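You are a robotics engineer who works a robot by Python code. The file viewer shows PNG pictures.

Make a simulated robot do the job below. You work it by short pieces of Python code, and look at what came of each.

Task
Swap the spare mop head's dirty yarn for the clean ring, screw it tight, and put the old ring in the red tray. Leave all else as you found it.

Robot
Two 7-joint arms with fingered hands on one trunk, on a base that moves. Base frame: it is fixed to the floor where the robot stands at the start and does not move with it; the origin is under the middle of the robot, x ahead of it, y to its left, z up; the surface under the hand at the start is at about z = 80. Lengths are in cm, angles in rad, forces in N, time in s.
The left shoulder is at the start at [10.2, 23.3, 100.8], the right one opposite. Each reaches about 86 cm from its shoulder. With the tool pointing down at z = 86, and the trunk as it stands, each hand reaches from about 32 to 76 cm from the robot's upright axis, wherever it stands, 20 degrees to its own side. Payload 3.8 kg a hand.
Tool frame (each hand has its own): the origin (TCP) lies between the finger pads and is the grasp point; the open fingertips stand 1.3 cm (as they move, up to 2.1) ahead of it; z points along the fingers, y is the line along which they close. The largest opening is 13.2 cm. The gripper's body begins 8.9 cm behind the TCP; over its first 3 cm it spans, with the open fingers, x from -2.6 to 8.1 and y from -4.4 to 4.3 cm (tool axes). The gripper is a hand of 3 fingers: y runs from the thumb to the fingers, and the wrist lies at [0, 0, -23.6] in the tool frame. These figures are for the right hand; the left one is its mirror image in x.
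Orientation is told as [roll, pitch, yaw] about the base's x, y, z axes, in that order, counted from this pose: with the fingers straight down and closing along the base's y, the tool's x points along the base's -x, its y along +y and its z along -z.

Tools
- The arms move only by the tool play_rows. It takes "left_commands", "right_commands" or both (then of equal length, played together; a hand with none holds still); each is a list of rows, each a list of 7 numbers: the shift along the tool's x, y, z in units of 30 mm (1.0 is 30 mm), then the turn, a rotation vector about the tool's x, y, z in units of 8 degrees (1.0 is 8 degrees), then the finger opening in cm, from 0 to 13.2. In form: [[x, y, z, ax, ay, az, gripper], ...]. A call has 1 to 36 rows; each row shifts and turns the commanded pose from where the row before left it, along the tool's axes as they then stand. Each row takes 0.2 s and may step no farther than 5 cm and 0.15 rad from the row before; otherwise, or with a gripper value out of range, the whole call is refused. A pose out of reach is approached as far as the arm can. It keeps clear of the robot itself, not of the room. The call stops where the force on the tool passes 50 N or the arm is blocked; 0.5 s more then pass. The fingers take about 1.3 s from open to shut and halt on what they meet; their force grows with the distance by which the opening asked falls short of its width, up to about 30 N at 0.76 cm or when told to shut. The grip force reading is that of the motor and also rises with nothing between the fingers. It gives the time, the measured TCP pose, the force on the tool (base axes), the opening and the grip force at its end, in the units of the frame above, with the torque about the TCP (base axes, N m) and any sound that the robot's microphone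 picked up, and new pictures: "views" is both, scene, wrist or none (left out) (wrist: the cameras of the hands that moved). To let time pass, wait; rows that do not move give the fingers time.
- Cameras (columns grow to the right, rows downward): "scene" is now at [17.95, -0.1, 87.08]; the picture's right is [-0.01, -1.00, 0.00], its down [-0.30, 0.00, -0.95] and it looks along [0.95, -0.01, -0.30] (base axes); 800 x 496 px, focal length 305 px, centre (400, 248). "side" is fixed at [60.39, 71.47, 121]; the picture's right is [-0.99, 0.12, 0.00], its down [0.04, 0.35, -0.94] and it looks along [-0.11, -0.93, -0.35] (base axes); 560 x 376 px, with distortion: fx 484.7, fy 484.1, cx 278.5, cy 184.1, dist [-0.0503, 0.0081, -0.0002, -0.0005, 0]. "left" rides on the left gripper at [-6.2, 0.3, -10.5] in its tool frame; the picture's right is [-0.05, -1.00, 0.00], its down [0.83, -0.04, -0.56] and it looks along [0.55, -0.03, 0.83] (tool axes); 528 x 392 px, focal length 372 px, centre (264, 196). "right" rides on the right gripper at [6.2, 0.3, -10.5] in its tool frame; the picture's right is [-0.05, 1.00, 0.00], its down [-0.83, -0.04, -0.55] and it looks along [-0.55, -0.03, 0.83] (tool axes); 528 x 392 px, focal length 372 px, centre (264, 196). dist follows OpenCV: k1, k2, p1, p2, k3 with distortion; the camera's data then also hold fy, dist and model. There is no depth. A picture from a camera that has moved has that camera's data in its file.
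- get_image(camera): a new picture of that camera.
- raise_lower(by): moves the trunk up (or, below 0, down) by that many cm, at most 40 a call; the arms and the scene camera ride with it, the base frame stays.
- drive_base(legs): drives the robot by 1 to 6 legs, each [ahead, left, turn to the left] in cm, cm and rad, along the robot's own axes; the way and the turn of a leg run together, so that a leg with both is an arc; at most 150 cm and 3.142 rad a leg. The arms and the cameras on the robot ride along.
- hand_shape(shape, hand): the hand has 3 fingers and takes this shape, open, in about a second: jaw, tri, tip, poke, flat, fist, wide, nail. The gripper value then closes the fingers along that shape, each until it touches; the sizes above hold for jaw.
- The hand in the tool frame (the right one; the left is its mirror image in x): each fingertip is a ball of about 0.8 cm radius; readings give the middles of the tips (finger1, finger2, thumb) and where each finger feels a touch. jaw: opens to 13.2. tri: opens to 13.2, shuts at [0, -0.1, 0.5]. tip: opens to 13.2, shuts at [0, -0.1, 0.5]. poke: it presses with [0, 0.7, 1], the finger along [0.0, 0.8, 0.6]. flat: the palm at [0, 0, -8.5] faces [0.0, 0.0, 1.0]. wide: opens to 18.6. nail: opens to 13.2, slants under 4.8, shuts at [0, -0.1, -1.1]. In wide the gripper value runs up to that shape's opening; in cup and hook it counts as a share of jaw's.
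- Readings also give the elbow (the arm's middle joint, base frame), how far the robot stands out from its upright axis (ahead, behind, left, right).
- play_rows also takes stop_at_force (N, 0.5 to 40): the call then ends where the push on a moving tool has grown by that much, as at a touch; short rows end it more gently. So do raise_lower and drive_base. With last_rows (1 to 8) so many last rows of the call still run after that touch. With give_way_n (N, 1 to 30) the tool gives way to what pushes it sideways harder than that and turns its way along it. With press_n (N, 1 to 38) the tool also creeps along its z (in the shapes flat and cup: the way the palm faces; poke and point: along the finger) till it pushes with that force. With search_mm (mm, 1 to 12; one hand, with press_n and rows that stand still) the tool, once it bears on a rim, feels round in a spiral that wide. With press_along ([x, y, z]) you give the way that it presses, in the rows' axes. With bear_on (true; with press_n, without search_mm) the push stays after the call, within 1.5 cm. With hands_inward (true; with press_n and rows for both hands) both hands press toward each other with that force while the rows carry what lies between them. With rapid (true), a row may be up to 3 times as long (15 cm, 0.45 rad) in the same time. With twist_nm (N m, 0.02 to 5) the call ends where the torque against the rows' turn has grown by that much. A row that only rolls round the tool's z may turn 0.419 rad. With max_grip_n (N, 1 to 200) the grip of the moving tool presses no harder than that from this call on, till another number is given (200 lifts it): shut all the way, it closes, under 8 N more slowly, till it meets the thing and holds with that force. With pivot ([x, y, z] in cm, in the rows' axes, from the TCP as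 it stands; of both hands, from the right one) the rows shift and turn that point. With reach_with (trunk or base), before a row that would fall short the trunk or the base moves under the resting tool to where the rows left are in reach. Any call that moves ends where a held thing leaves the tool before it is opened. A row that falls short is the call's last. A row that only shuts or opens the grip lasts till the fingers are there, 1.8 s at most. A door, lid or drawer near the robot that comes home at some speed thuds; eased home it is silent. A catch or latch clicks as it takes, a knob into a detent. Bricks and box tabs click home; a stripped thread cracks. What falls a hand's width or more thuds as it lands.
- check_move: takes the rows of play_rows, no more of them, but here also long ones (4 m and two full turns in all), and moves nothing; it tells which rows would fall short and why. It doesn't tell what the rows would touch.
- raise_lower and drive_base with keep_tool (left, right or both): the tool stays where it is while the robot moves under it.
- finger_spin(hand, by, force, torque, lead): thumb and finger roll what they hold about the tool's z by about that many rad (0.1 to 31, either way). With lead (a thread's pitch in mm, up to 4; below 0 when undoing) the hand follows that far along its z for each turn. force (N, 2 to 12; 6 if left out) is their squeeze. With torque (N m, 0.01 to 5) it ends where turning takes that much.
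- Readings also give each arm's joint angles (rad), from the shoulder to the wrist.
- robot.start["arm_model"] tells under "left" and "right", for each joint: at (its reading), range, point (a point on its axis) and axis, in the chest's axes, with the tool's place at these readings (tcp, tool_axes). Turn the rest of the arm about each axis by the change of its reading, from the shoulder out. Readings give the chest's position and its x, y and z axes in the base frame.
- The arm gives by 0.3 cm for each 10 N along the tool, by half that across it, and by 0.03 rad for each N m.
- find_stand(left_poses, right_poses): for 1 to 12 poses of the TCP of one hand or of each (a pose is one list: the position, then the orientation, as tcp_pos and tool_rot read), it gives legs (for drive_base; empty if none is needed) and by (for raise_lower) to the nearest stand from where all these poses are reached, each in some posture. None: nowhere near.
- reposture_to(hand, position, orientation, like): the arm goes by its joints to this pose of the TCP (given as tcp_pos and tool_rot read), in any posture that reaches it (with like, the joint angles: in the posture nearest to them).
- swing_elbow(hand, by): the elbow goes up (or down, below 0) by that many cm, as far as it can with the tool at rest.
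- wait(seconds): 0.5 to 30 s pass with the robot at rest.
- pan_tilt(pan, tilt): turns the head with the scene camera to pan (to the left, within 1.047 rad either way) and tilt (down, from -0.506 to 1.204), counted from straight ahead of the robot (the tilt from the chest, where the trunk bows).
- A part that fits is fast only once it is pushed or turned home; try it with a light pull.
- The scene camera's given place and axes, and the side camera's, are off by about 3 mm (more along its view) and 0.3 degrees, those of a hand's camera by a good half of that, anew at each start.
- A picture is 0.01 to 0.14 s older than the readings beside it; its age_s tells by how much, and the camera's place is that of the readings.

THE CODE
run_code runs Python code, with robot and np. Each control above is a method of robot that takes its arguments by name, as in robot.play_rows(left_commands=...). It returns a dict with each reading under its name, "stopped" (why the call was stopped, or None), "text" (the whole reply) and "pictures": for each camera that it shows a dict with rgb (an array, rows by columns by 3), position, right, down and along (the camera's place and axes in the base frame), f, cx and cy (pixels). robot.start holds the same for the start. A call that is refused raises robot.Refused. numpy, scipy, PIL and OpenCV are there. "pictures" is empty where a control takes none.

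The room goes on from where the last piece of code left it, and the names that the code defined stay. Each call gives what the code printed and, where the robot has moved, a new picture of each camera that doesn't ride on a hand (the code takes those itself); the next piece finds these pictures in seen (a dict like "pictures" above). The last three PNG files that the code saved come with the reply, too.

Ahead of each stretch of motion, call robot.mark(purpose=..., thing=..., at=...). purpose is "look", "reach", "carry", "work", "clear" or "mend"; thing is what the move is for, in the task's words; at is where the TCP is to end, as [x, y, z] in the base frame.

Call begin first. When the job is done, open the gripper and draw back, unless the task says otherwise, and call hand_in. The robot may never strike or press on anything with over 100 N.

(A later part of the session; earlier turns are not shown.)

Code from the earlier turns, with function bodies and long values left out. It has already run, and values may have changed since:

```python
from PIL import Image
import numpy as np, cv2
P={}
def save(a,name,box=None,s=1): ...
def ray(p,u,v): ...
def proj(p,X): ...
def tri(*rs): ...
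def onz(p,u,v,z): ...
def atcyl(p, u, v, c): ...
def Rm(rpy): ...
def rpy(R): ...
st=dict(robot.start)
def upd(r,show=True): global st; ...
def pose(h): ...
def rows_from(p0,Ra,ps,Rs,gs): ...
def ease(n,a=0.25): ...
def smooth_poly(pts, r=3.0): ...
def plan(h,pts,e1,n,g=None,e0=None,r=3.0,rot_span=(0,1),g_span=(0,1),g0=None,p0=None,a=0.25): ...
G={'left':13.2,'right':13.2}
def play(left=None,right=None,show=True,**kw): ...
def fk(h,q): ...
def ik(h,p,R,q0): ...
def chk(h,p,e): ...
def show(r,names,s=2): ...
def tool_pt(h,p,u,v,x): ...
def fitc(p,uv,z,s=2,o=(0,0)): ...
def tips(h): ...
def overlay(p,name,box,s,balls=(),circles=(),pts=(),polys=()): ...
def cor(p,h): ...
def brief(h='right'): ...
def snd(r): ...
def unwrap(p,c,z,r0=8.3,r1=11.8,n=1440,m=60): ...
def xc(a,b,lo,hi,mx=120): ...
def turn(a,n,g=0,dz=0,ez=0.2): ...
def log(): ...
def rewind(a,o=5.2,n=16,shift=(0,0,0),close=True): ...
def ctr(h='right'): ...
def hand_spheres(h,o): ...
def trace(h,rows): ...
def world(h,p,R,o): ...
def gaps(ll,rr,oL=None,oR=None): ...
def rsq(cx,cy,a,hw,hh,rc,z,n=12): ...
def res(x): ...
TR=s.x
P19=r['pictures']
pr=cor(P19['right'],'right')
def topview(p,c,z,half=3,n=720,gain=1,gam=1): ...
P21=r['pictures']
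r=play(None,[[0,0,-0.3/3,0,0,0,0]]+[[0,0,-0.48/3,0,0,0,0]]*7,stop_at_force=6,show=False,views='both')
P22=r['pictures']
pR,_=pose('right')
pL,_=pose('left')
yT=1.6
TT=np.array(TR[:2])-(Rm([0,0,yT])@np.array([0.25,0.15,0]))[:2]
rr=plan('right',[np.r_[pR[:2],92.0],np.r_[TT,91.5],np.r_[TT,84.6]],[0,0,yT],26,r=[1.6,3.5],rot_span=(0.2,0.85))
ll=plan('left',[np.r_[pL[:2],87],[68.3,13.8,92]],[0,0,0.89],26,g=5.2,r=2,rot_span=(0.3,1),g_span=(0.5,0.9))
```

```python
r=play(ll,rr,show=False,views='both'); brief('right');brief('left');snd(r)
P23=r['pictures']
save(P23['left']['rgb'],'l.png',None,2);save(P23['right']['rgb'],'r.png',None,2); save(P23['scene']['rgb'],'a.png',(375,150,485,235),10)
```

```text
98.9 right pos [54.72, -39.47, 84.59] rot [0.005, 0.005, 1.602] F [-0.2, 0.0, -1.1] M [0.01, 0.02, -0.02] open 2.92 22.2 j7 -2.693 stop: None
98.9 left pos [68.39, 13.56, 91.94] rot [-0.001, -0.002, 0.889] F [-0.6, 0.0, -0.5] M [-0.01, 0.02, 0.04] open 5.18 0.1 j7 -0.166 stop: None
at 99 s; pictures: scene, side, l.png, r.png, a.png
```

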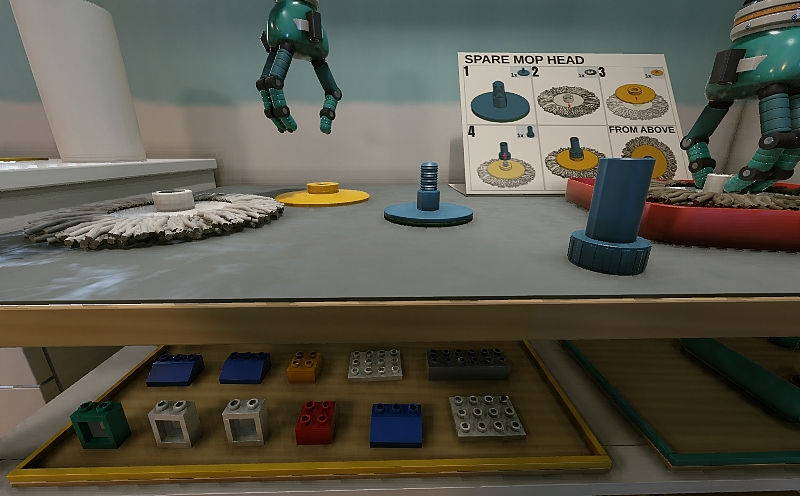

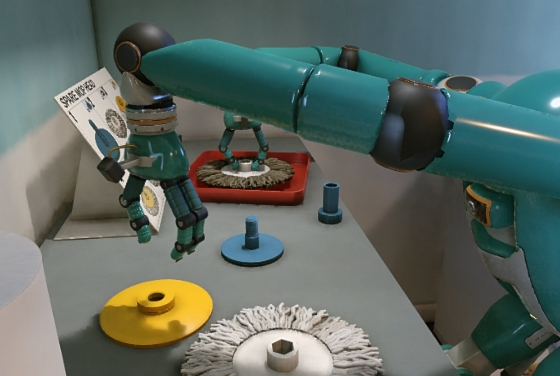

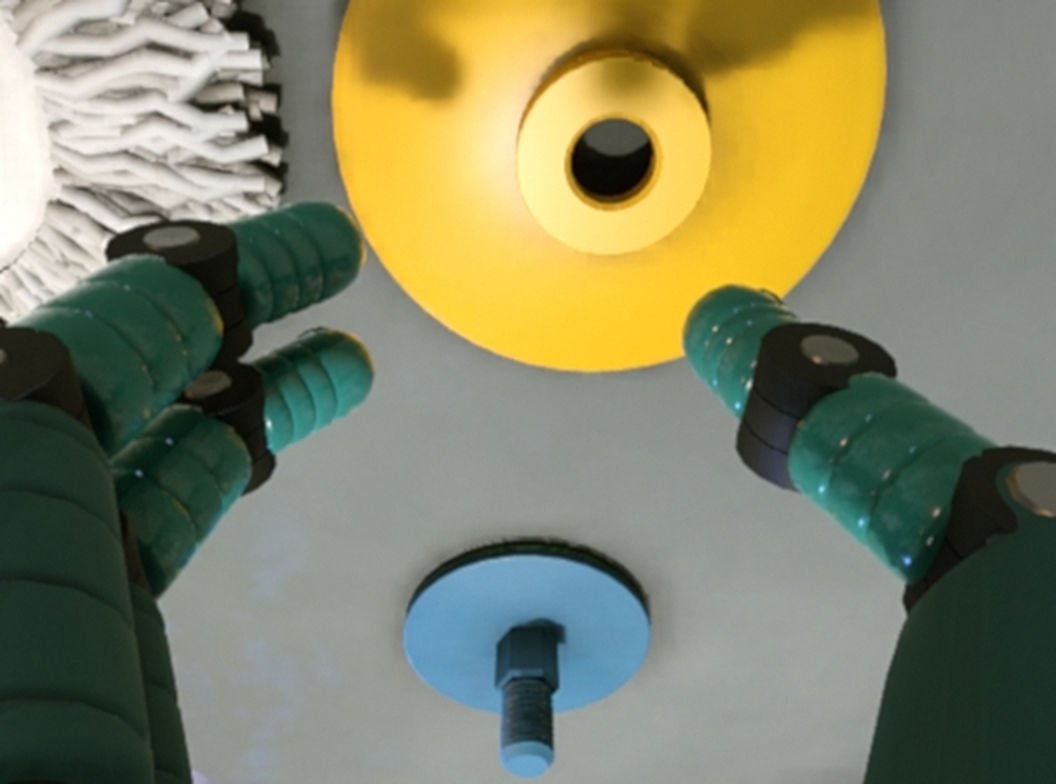

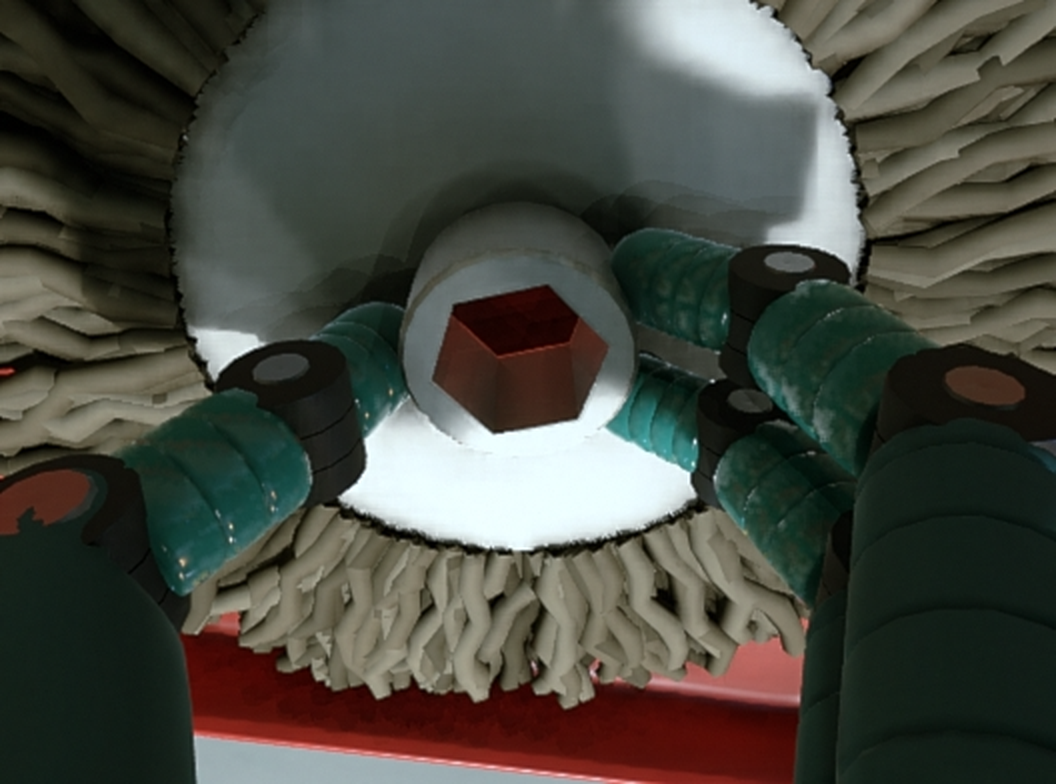

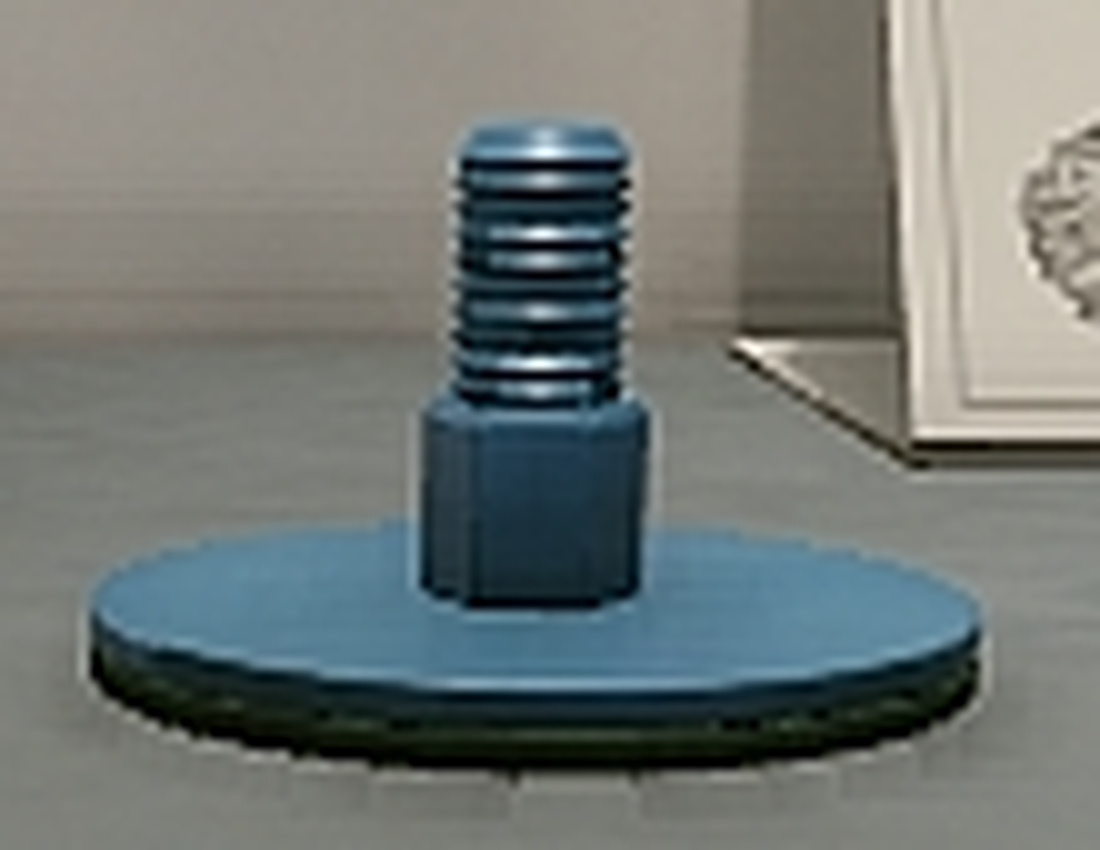

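```python
r=play(None,[[0,0,0.3/3,0,0,0,0]]*7,stop_at_force=2.5,show=False,views='both'); brief('right');snd(r)
P24=r['pictures']
def avg(c,n=6):
    ps=[robot.get_image(camera=c)['pictures'][c] for _ in range(n)]
    q=dict(ps[0]); q['rgb']=np.mean([p['rgb'].astype(float) for p in ps],0).round().astype(np.uint8); return q
SA,LA,DA=avg('scene'),cor(avg('left'),'left'),avg('side')
def crop(p,X,hw,hh,s,gam=0.7):
    u,v=proj(p,X)[0]; box=(int(u-hw),int(v-hh),int(u-hw)+2*hw,int(v-hh)+2*hh)
    a=np.array(Image.fromarray(p['rgb']).crop(box).resize((2*hw*s,2*hh*s),Image.BICUBIC))
    return (255*(a/255.)**gam).astype(np.uint8),box
X=[55.55,-3.95,83]
a,ba=crop(SA,X,18,30,14);b,bb=crop(LA,X,24,40,11);c_,bc=crop(DA,X,14,23,18)
print(ba,bb,bc)
H=min(a.shape[0],b.shape[0],c_.shape[0])
Image.fromarray(np.hstack([a[:H],b[:H],c_[:H]])).save('a.png')
```

```text
100.8 right pos [54.74, -39.17, 83.07] rot [0.005, 0.006, 1.603] F [-0.7, 0.1, 0.1] M [0.01, -0.01, 0.04] open 2.98 21.8 j7 -2.684 stop: stopped in row 7 (right hand): the force on the tool changed by as much as was asked; the commanded pose now lies on the row's line, as far along as the tool got
(410, 162, 446, 222) (239, 299, 287, 379) (239, 213, 267, 259)
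at 101 s; pictures: scene, side, a.png
```

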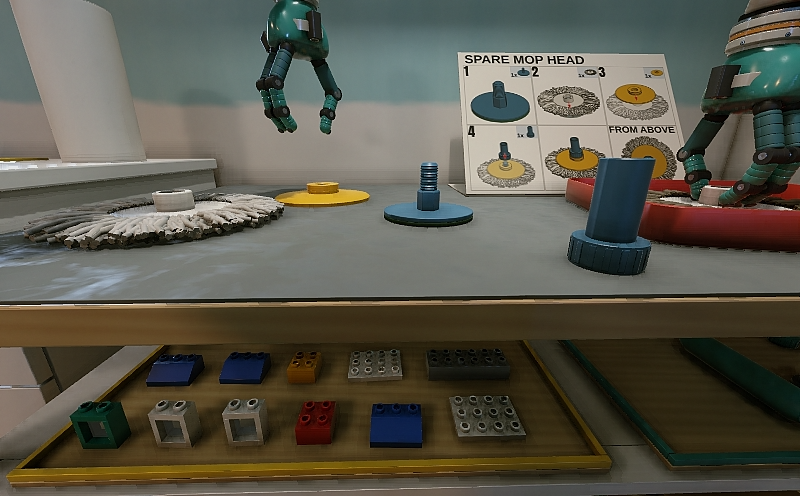

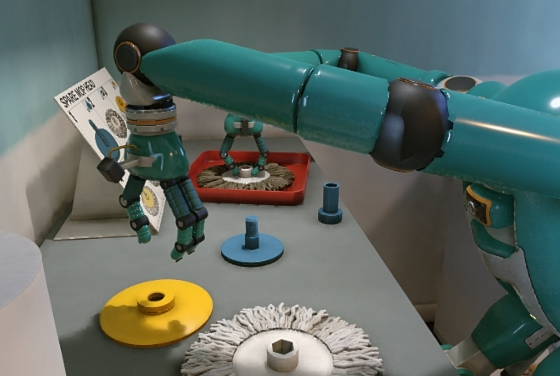

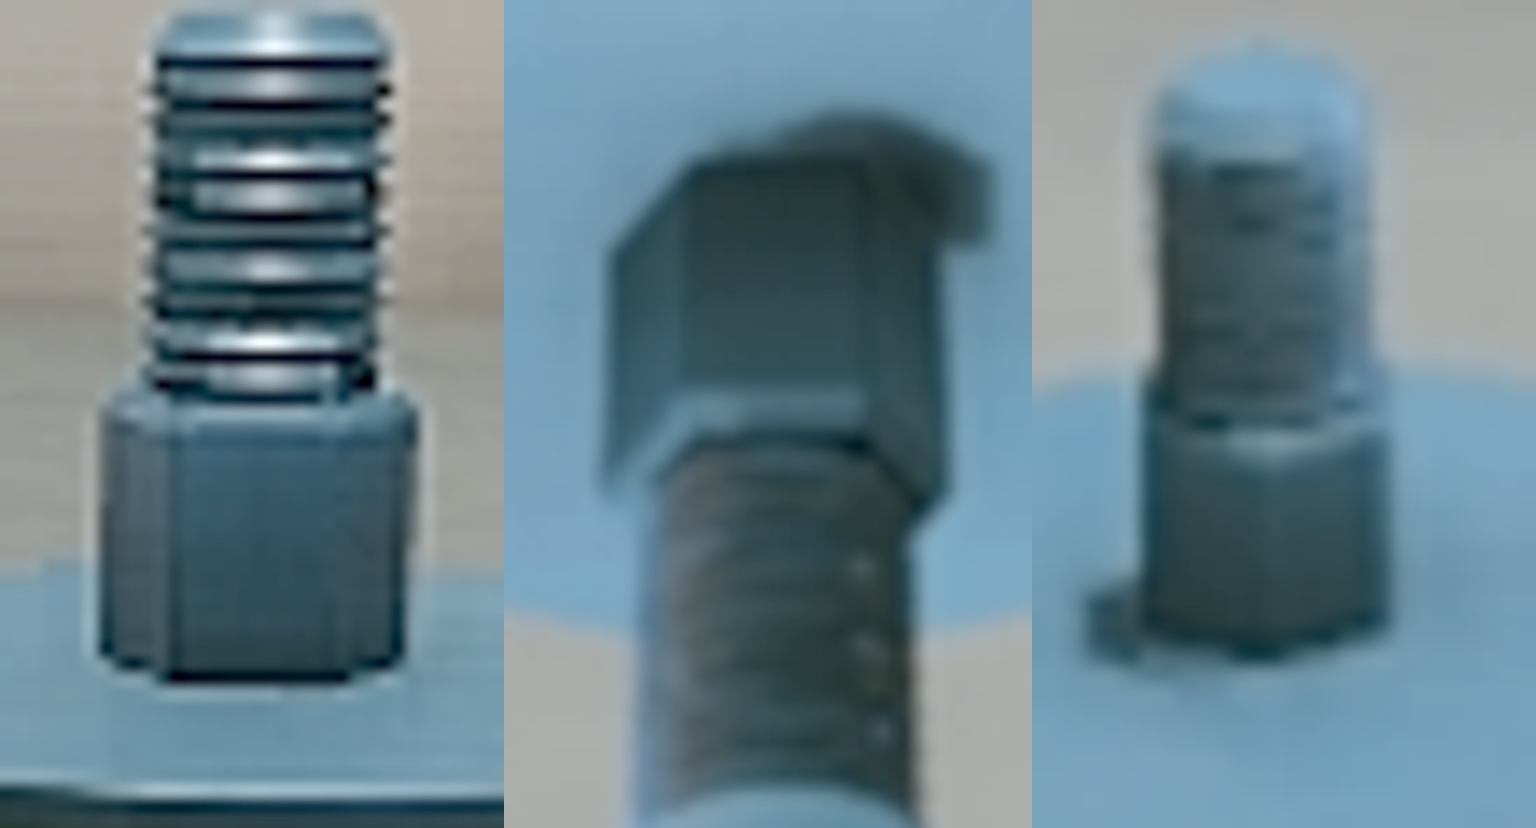

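```python
pl0=cor(P['left'],'left')
H=np.array([onz(pl0,x/2,y/2,83.39)[:2] for x,y in [(461,66),(507,67),(524,103),(502,142),(462,141),(442,102)]]); print(H.mean(0))
print('post',tri(ray(SA,410+272/14,162+22/14),ray(DA,239+(1260-1032)/18,213+85/18)), tri(ray(SA,410+272/14,162+22/14),ray(LA,527/2,763/2)))
CR=H.mean(0)
pR,_=pose('right'); pL,_=pose('left')
ll=plan('left',[np.r_[CR+[1,-0.9],91.5],np.r_[CR,86.5]],[0,0,1.15],16,g=5.0,r=4)
rr=[[0,0,0,0,0,0,4.8]]+plan('right',[np.r_[pR[:2],90],[48,-30,93]],[0,0,1.9],16,g=6.0,g0=4.8,r=3,rot_span=(0.3,1),g_span=(0.3,0.8))
ll=[[0,0,0,0,0,0,G['left']]]+ll
print(robot.check_move(left_commands=ll,right_commands=rr)['text'])
robot.mark(purpose='reach',thing='clean yarn ring',at=[float(CR[0]),float(CR[1]),83.0])
r=play(ll,rr,show=False,views='both'); brief('right');brief('left');snd(r)
P25=r['pictures']
save(P25['left']['rgb'],'l.png',None,2);save(P25['right']['rgb'],'r.png',None,2)
Image.fromarray(topview(cor(P25['left'],'left'),CR,83.39)).save('a.png')
```

```text
[54.187 25.996]
post (array([55.721, -4.036, 86.445]), [0.034, 0.034]) (array([55.428, -4.032, 86.484]), [0.072, 0.072])
every row is in reach
left fingertips at the last pose, as now bent (base frame): [[51.6, 28.5, 85.9], [50.6, 26.3, 85.9], [57.4, 24.5, 86.0]]
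right fingertips at the last pose, as now bent (base frame): [[46.1, -32.1, 92.7], [45.6, -29.8, 92.7], [50.1, -29.5, 92.8]]
105.5 right pos [47.86, -30.26, 93.33] rot [0.001, 0.0, 1.903] F [0.6, -0.1, 0.3] M [0.0, -0.03, 0.01] open 5.96 0.1 j7 -2.627 stop: None
105.5 left pos [54.14, 25.98, 86.07] rot [0.001, -0.001, 1.149] F [-0.2, 0.3, 0.9] M [0.03, 0.03, 0.01] open 5.13 0.0 j7 0.421 stop: None
at 105 s; pictures: scene, side, l.png, r.png, a.png
```

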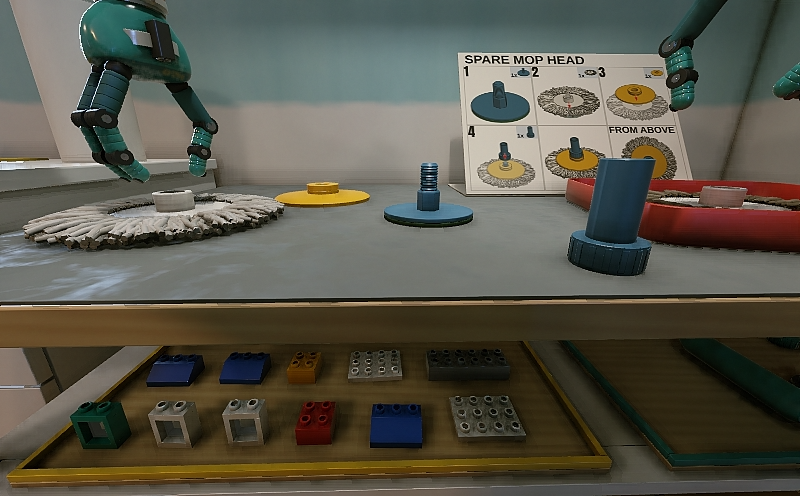

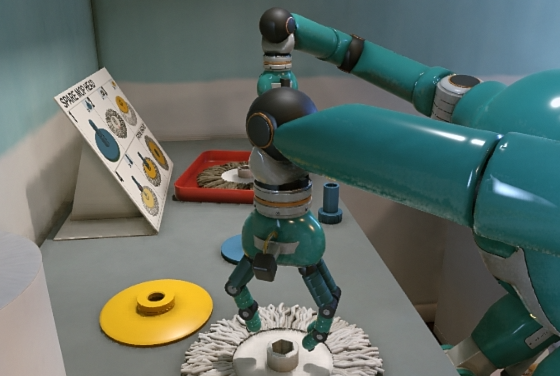

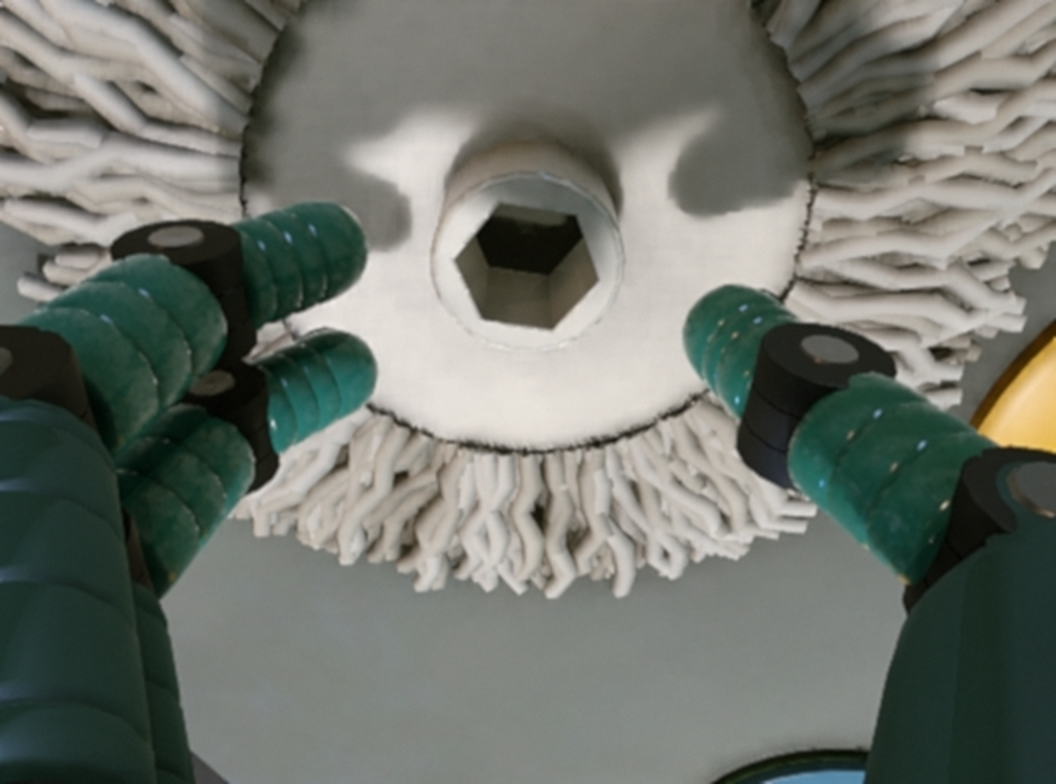

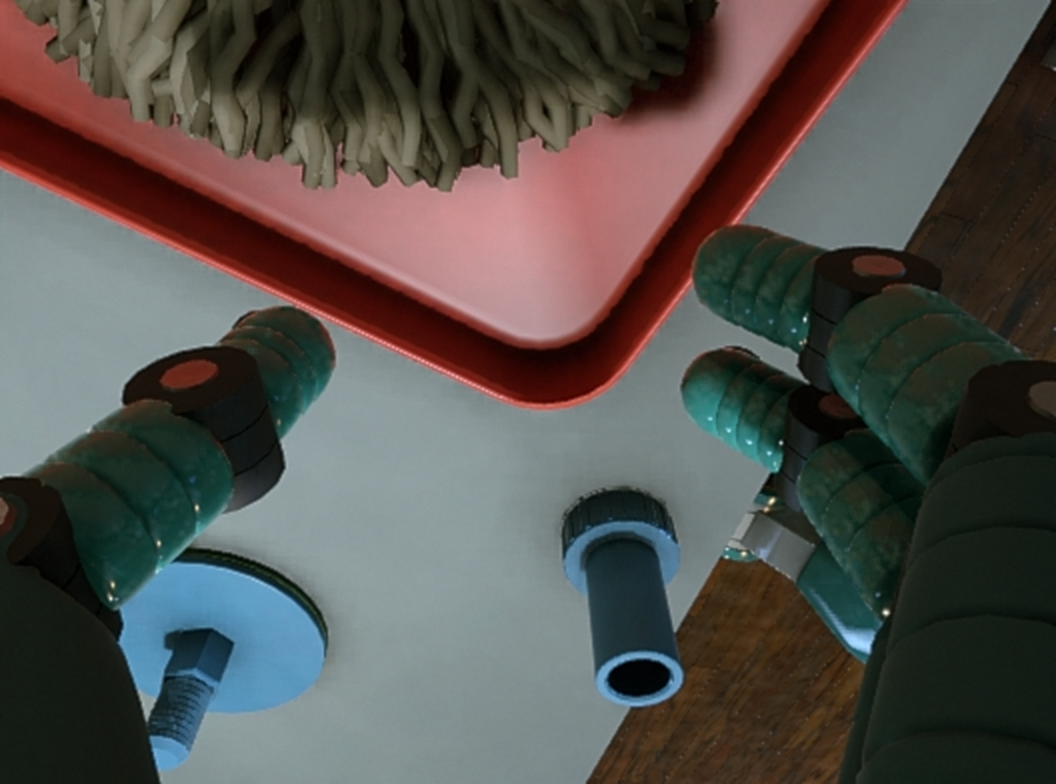

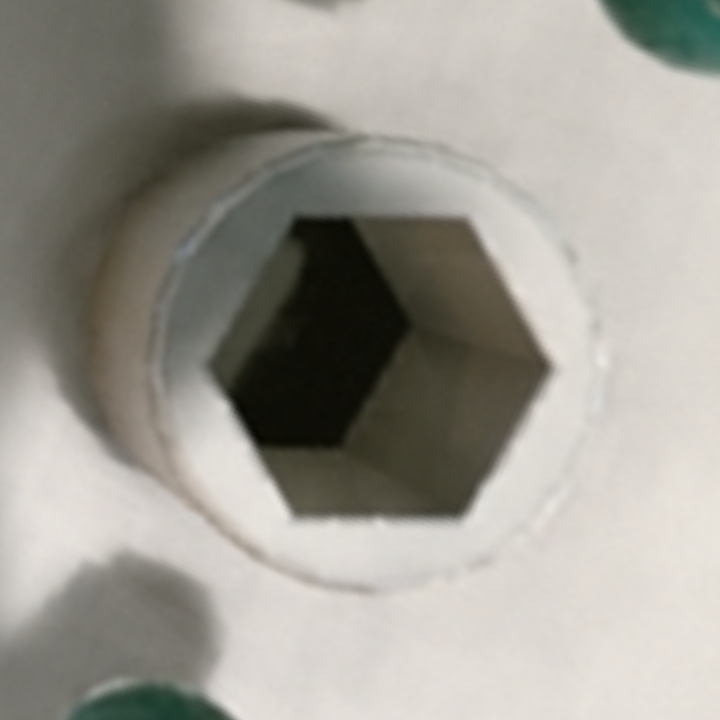

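```python
ll=plan('left',[[54.13,25.83,85.0],[54.13,25.83,83.0]],[0,0,1.15],6,g=4.6,r=0.5)
r=play(ll,None,stop_at_force=4,show=False); brief('left')
r=play([[0]*7]*2,None,max_grip_n=24,show=False,views='both'); brief('left'); print(st['left_fingertips'],st.get('left_touch'),ctr('left'))
P26=r['pictures']; CLEAN_GRIP=pose('left')[0].copy()
save(P26['left']['rgb'],'l.png',None,2); save(P26['scene']['rgb'],'b.png',(10,130,300,260),4)
Image.fromarray(topview(cor(P26['left'],'left'),CLEAN_GRIP[:2],83.39)).save('a.png')
```

```text
107.2 left pos [54.08, 25.79, 83.27] rot [0.001, -0.001, 1.149] F [0.9, 0.9, 0.0] M [0.0, 0.0, 0.01] open 4.58 0.1 j7 0.435 stop: None
108.5 left pos [54.08, 25.79, 83.26] rot [0.002, -0.001, 1.149] F [-0.3, -0.6, -0.1] M [0.02, 0.0, -0.01] open 3.02 23.8 j7 0.435 stop: None
[[-1.22, 2.43, 0.48], [1.24, 2.23, 0.49], [-0.02, -2.18, 0.42]] [[-0.88, 1.93, 0.47], [0.89, 1.78, 0.48], [-0.1, -1.74, 0.4]] (array([-0.16 ,  0.245]), np.float64(2.4288744611875153))
at 109 s; pictures: scene, side, l.png, b.png, a.png
```

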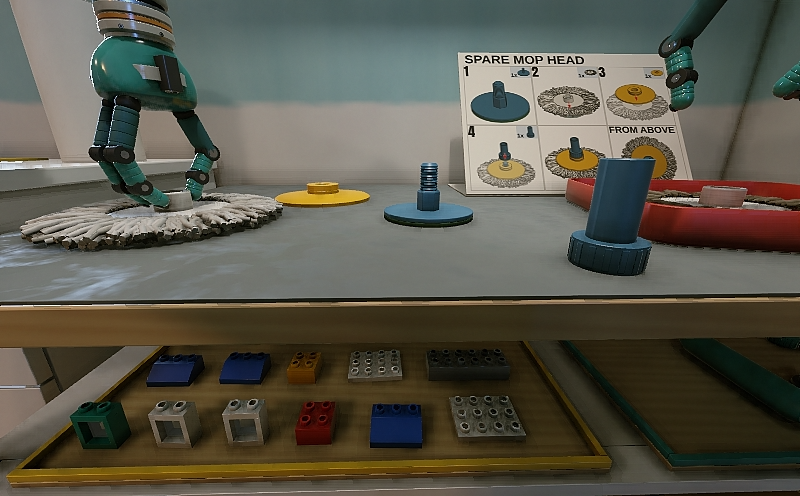

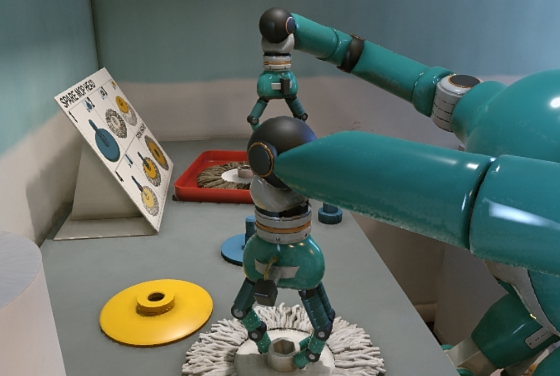

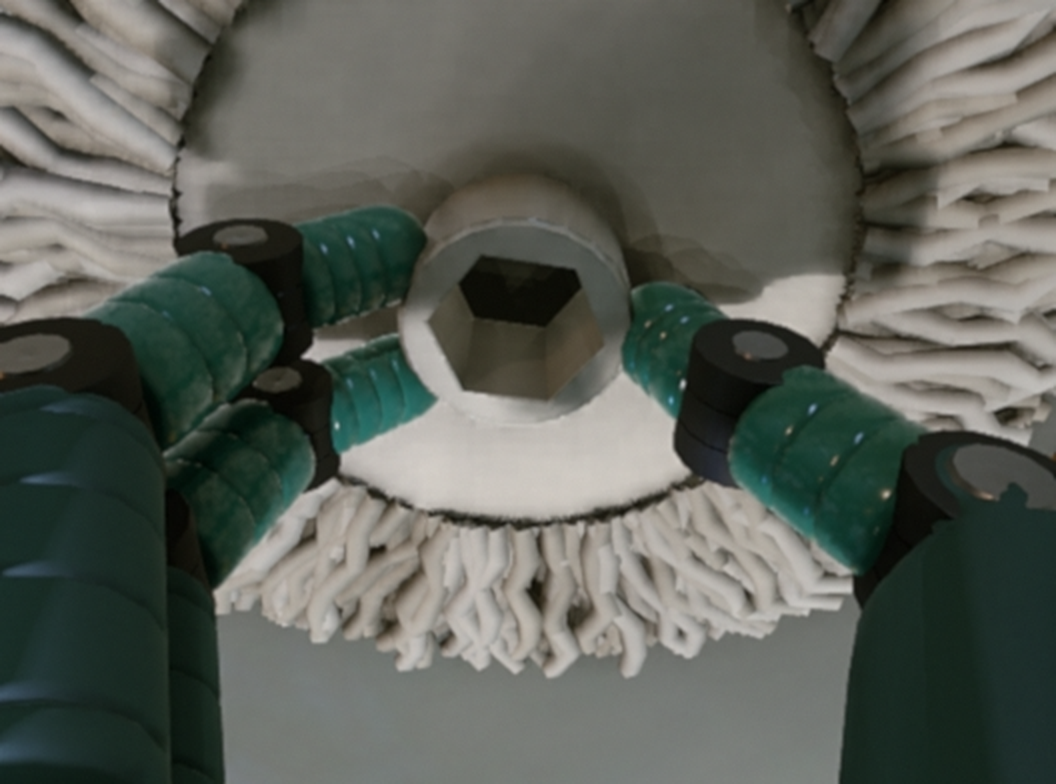

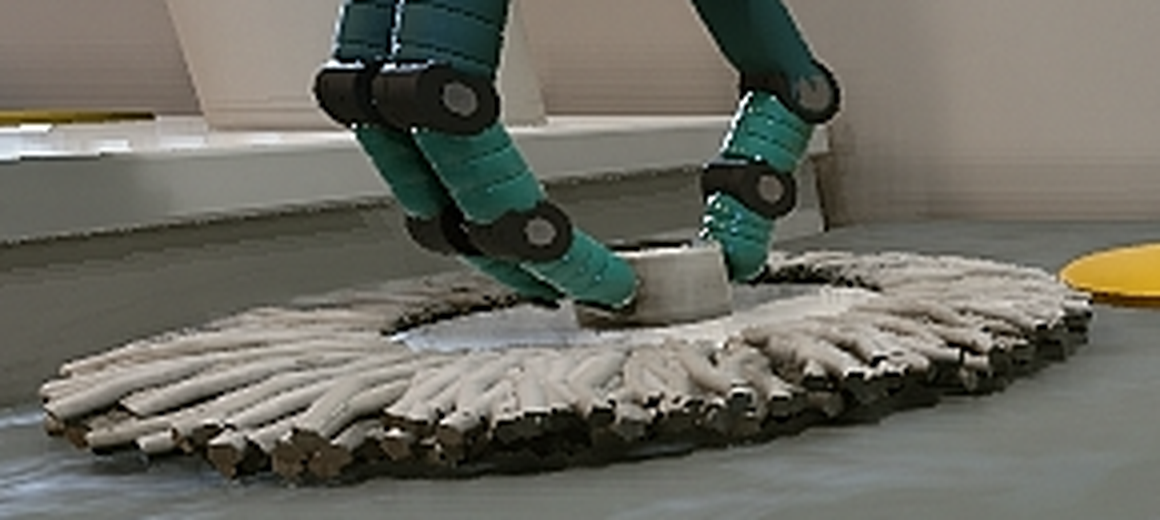

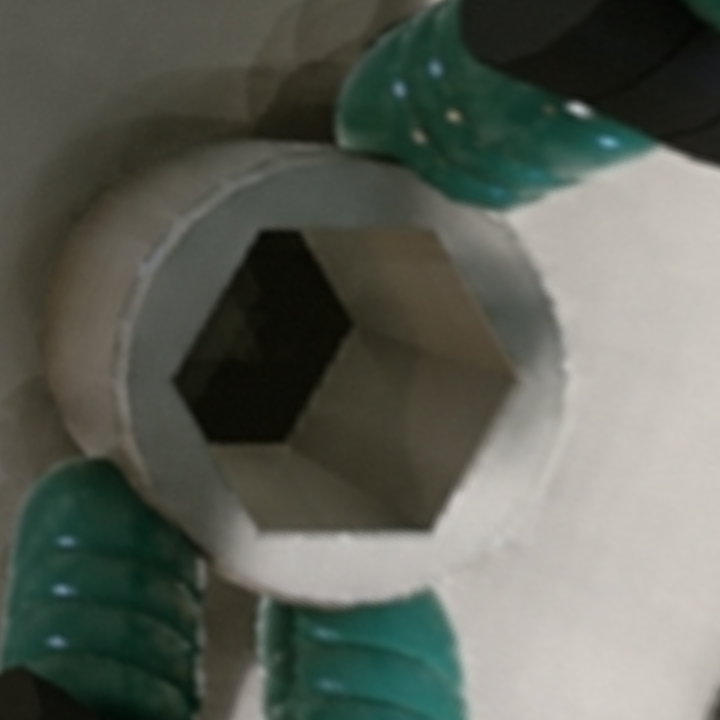

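```python
POST=np.array([55.5,-4.03]); OFF=np.array([-0.08,0.21,0]); yH=0.509
T=POST-(Rm([0,0,yH])@OFF)[:2]
pL,_=pose('left')
ll=plan('left',[np.r_[pL[:2],89.5],np.r_[T,91.6],np.r_[T,89.5]],[0,0,yH],22,r=[4,1.8],rot_span=(0.15,0.85))
for a in trace('left',ll): print(np.round(a[0],1),end=' ')
print(robot.check_move(left_commands=ll)['text'])
robot.mark(purpose='carry',thing='clean yarn ring',at=[float(T[0]),float(T[1]),83.5])
```

```text
[54.1 25.8 83.6] [54.1 25.8 84.3] [54.1 25.8 85.4] [54.1 25.6 86.9] [54.1 24.8 88.5] [54.2 23.  89.6] [54.3 21.  89.8] [54.4 18.8 90. ] [54.5 16.7 90.1] [54.6 14.6 90.3] [54.7 12.5 90.4] [54.8 10.4 90.6] [54.9  8.3 90.7] [55.   6.2 90.9] [55.1  4.1 91. ] [55.2  1.9 91.2] [55.3 -0.2 91.3] [55.4 -2.  91.4] [55.5 -3.4 91.4] [55.5 -4.1 90.5] [55.5 -4.3 89.8] [55.5 -4.3 89.5] every row is in reach
left fingertips at the last pose, as now bent (base frame): [[55.5, -1.5, 89.1], [53.5, -2.9, 89.1], [56.7, -6.1, 89.2]]
at 109 s; pictures: scene, side
```

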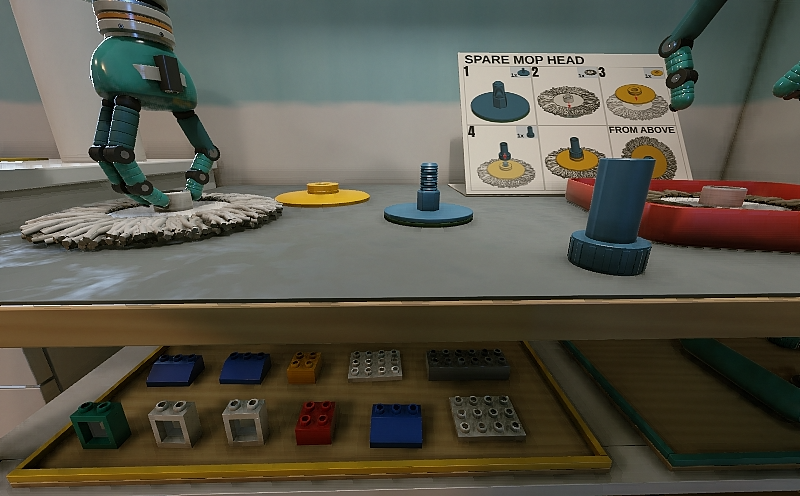

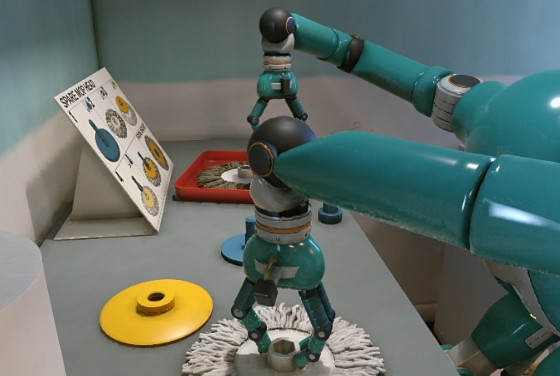

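```python
ll=plan('left',[np.r_[pL[:2],91.5],np.r_[T,91.8],np.r_[T,89.5]],[0,0,yH],23,r=[5,1.8],rot_span=(0.15,0.85))
r=play(ll,None,show=False,views='both'); brief('left');snd(r); print(st['left_fingertips'],ctr('left'))
P27=r['pictures']
save(P27['left']['rgb'],'l.png',None,2); save(P27['scene']['rgb'],'b.png',(370,115,490,230),8)
```

```text
113.5 left pos [55.67, -4.23, 89.57] rot [-0.004, -0.005, 0.514] F [0.3, -0.3, -1.6] M [0.01, 0.02, 0.03] open 3.03 24.3 j7 0.124 stop: None
[[-1.22, 2.43, 0.48], [1.24, 2.23, 0.49], [0.0, -2.35, 0.44]] (array([-0.167,  0.153]), np.float64(2.508634332599915))
at 113 s; pictures: scene, side, l.png, b.png
```

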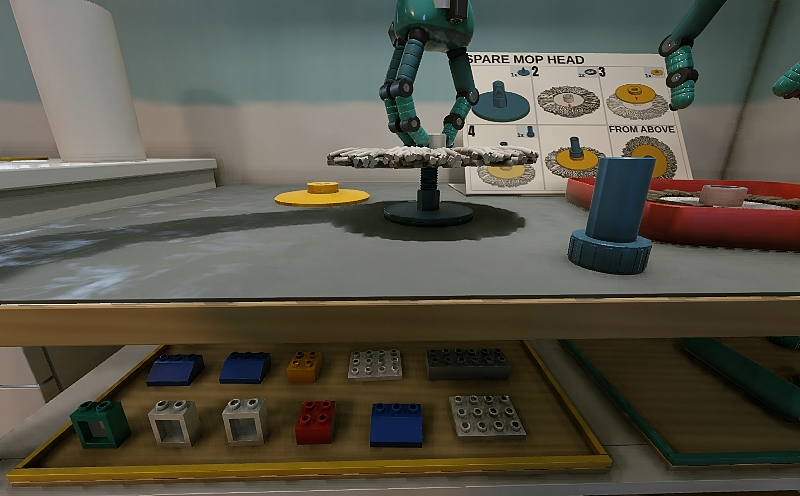

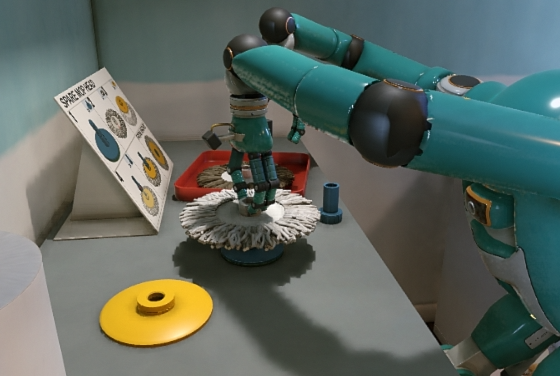

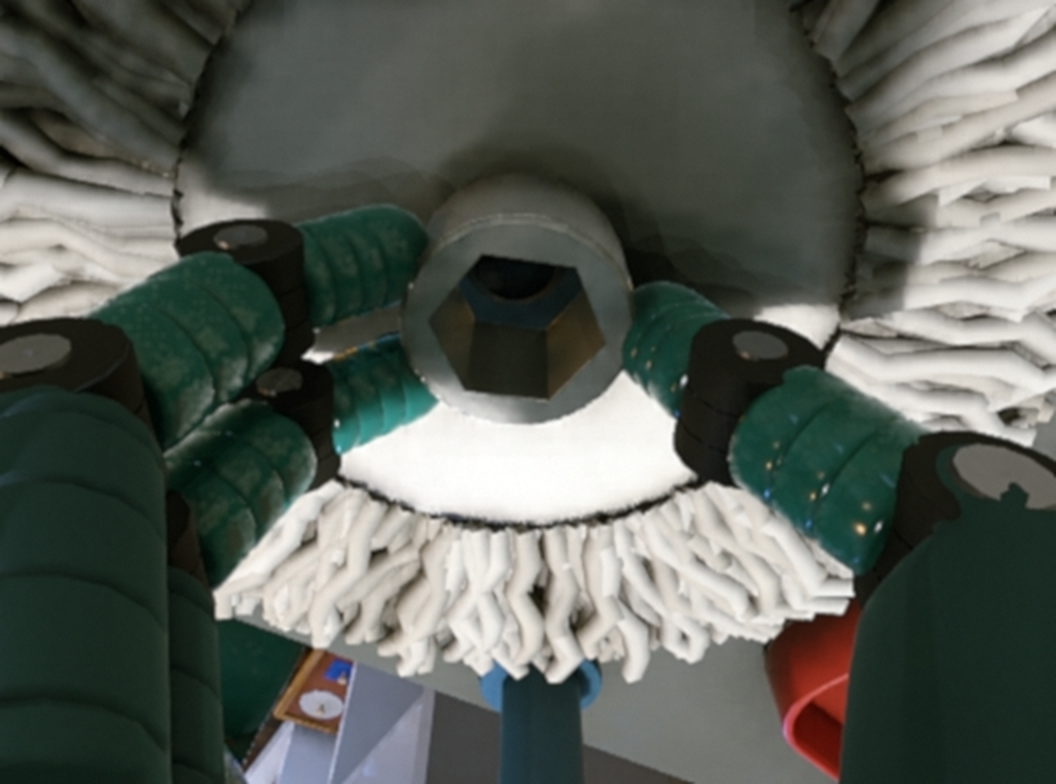

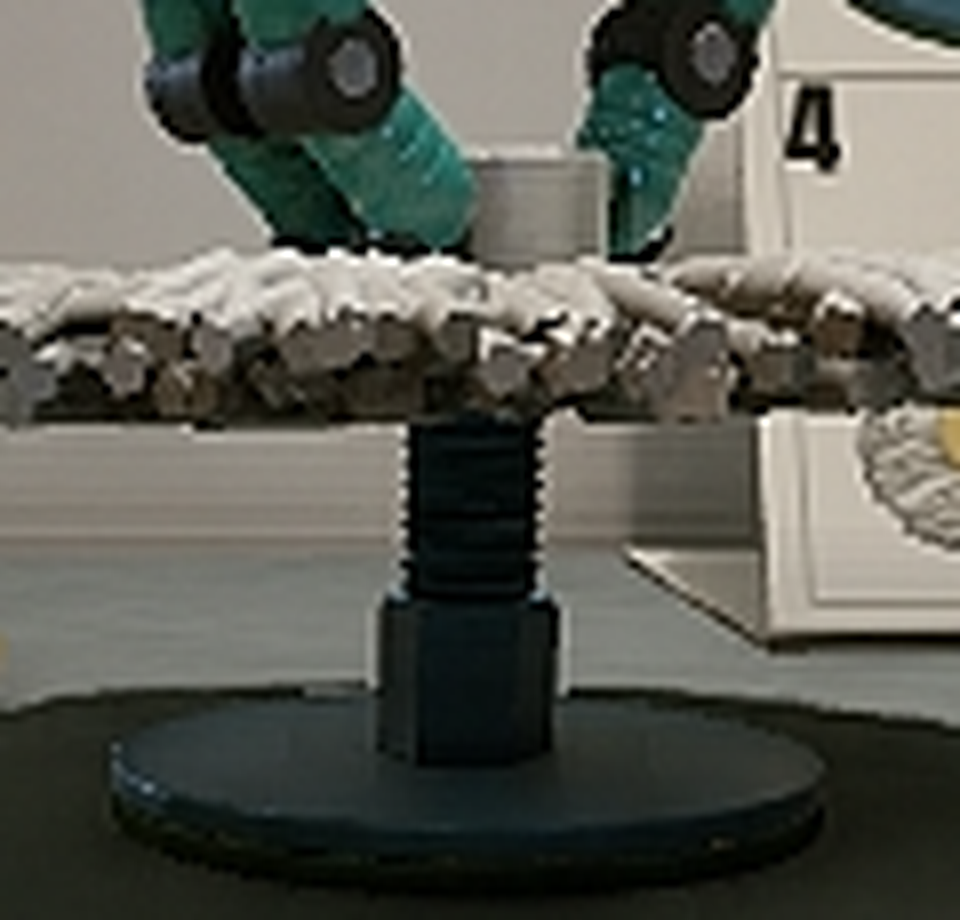

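```python
LA2=cor(avg('left',5),'left'); pL,RL=pose('left')
zh=pL[2]+0.13
a=topview(LA2,pL[:2],zh,half=2.5,n=700,gam=0.5); b=topview(LA2,pL[:2],86.45,half=2.5,n=700,gain=2.5,gam=0.6)
Image.fromarray(np.hstack([a,b])).save('a.png')
SA2=avg('scene',3)
print(atcyl(SA2,370+609/8,115+200/8,POST),atcyl(SA2,370+541/8,115+480/8,POST),atcyl(SA2,370+406/8,115+480/8,POST))
```

```text
(array([55.225, -5.817, 89.007]), np.float64(1.808341076965537)) (array([55.372, -5.004, 85.064]), np.float64(0.9819695081698792)) (array([55.58, -3.  , 85.05]), np.float64(1.032999203532934))
at 113 s; pictures: a.png
```

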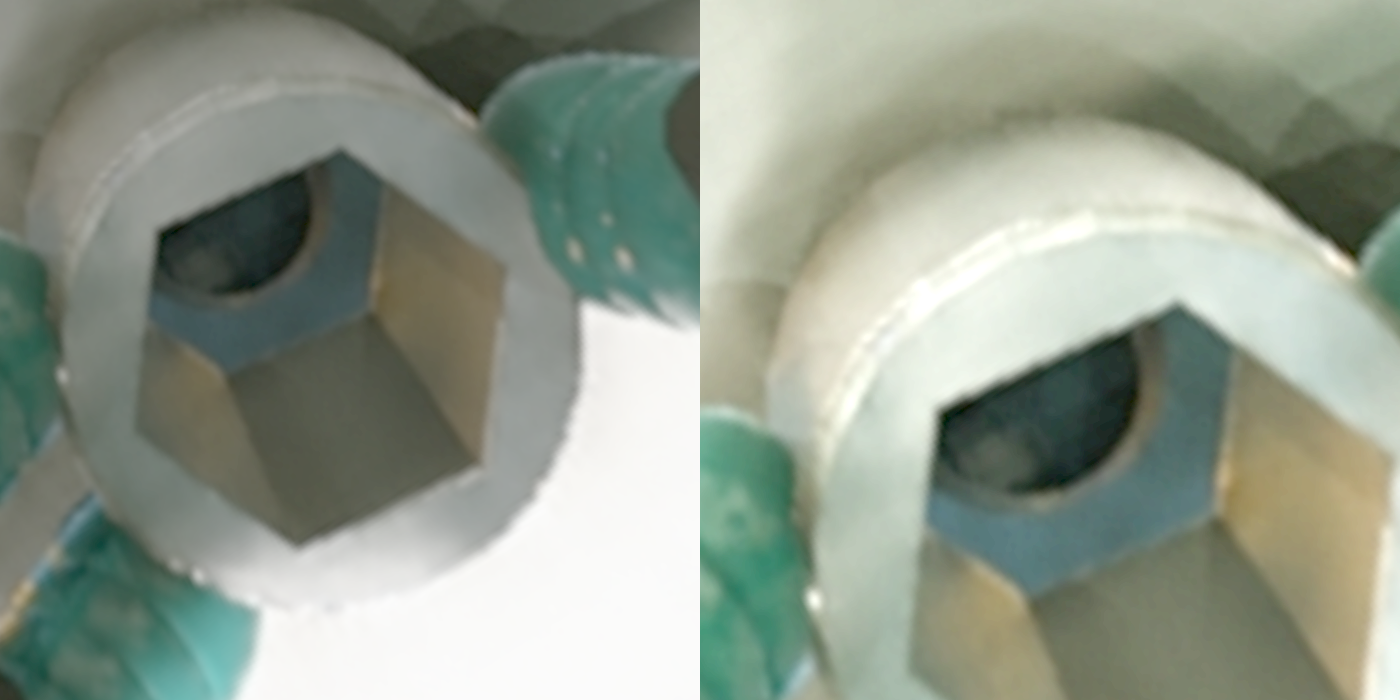

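```python
d=RL.T@np.array([-0.17,-0.04,-0.25])/3
dz=RL.T@np.array([0,0,-1.])/3
rows=[[*d,0,0,0,0]]+[[*(dz*0.45),0,0,0,0]]*11+[[*(dz*0.25),0,0,0,0]]*7
r=play(rows,None,stop_at_force=4,show=False,views='both'); brief('left');snd(r)
P28=r['pictures']
save(P28['left']['rgb'],'l.png',None,2); save(P28['scene']['rgb'],'b.png',(310,110,550,260),5)
```

```text
117.6 left pos [55.57, -4.23, 83.28] rot [-0.003, -0.005, 0.514] F [-0.1, -1.5, 1.3] M [0.05, 0.04, 0.02] open 3.02 24.0 j7 0.154 stop: stopped in row 18 (left hand): the force on the tool changed by as much as was asked; the commanded pose now lies on the row's line, as far along as the tool got
at 118 s; pictures: scene, side, l.png, b.png
```

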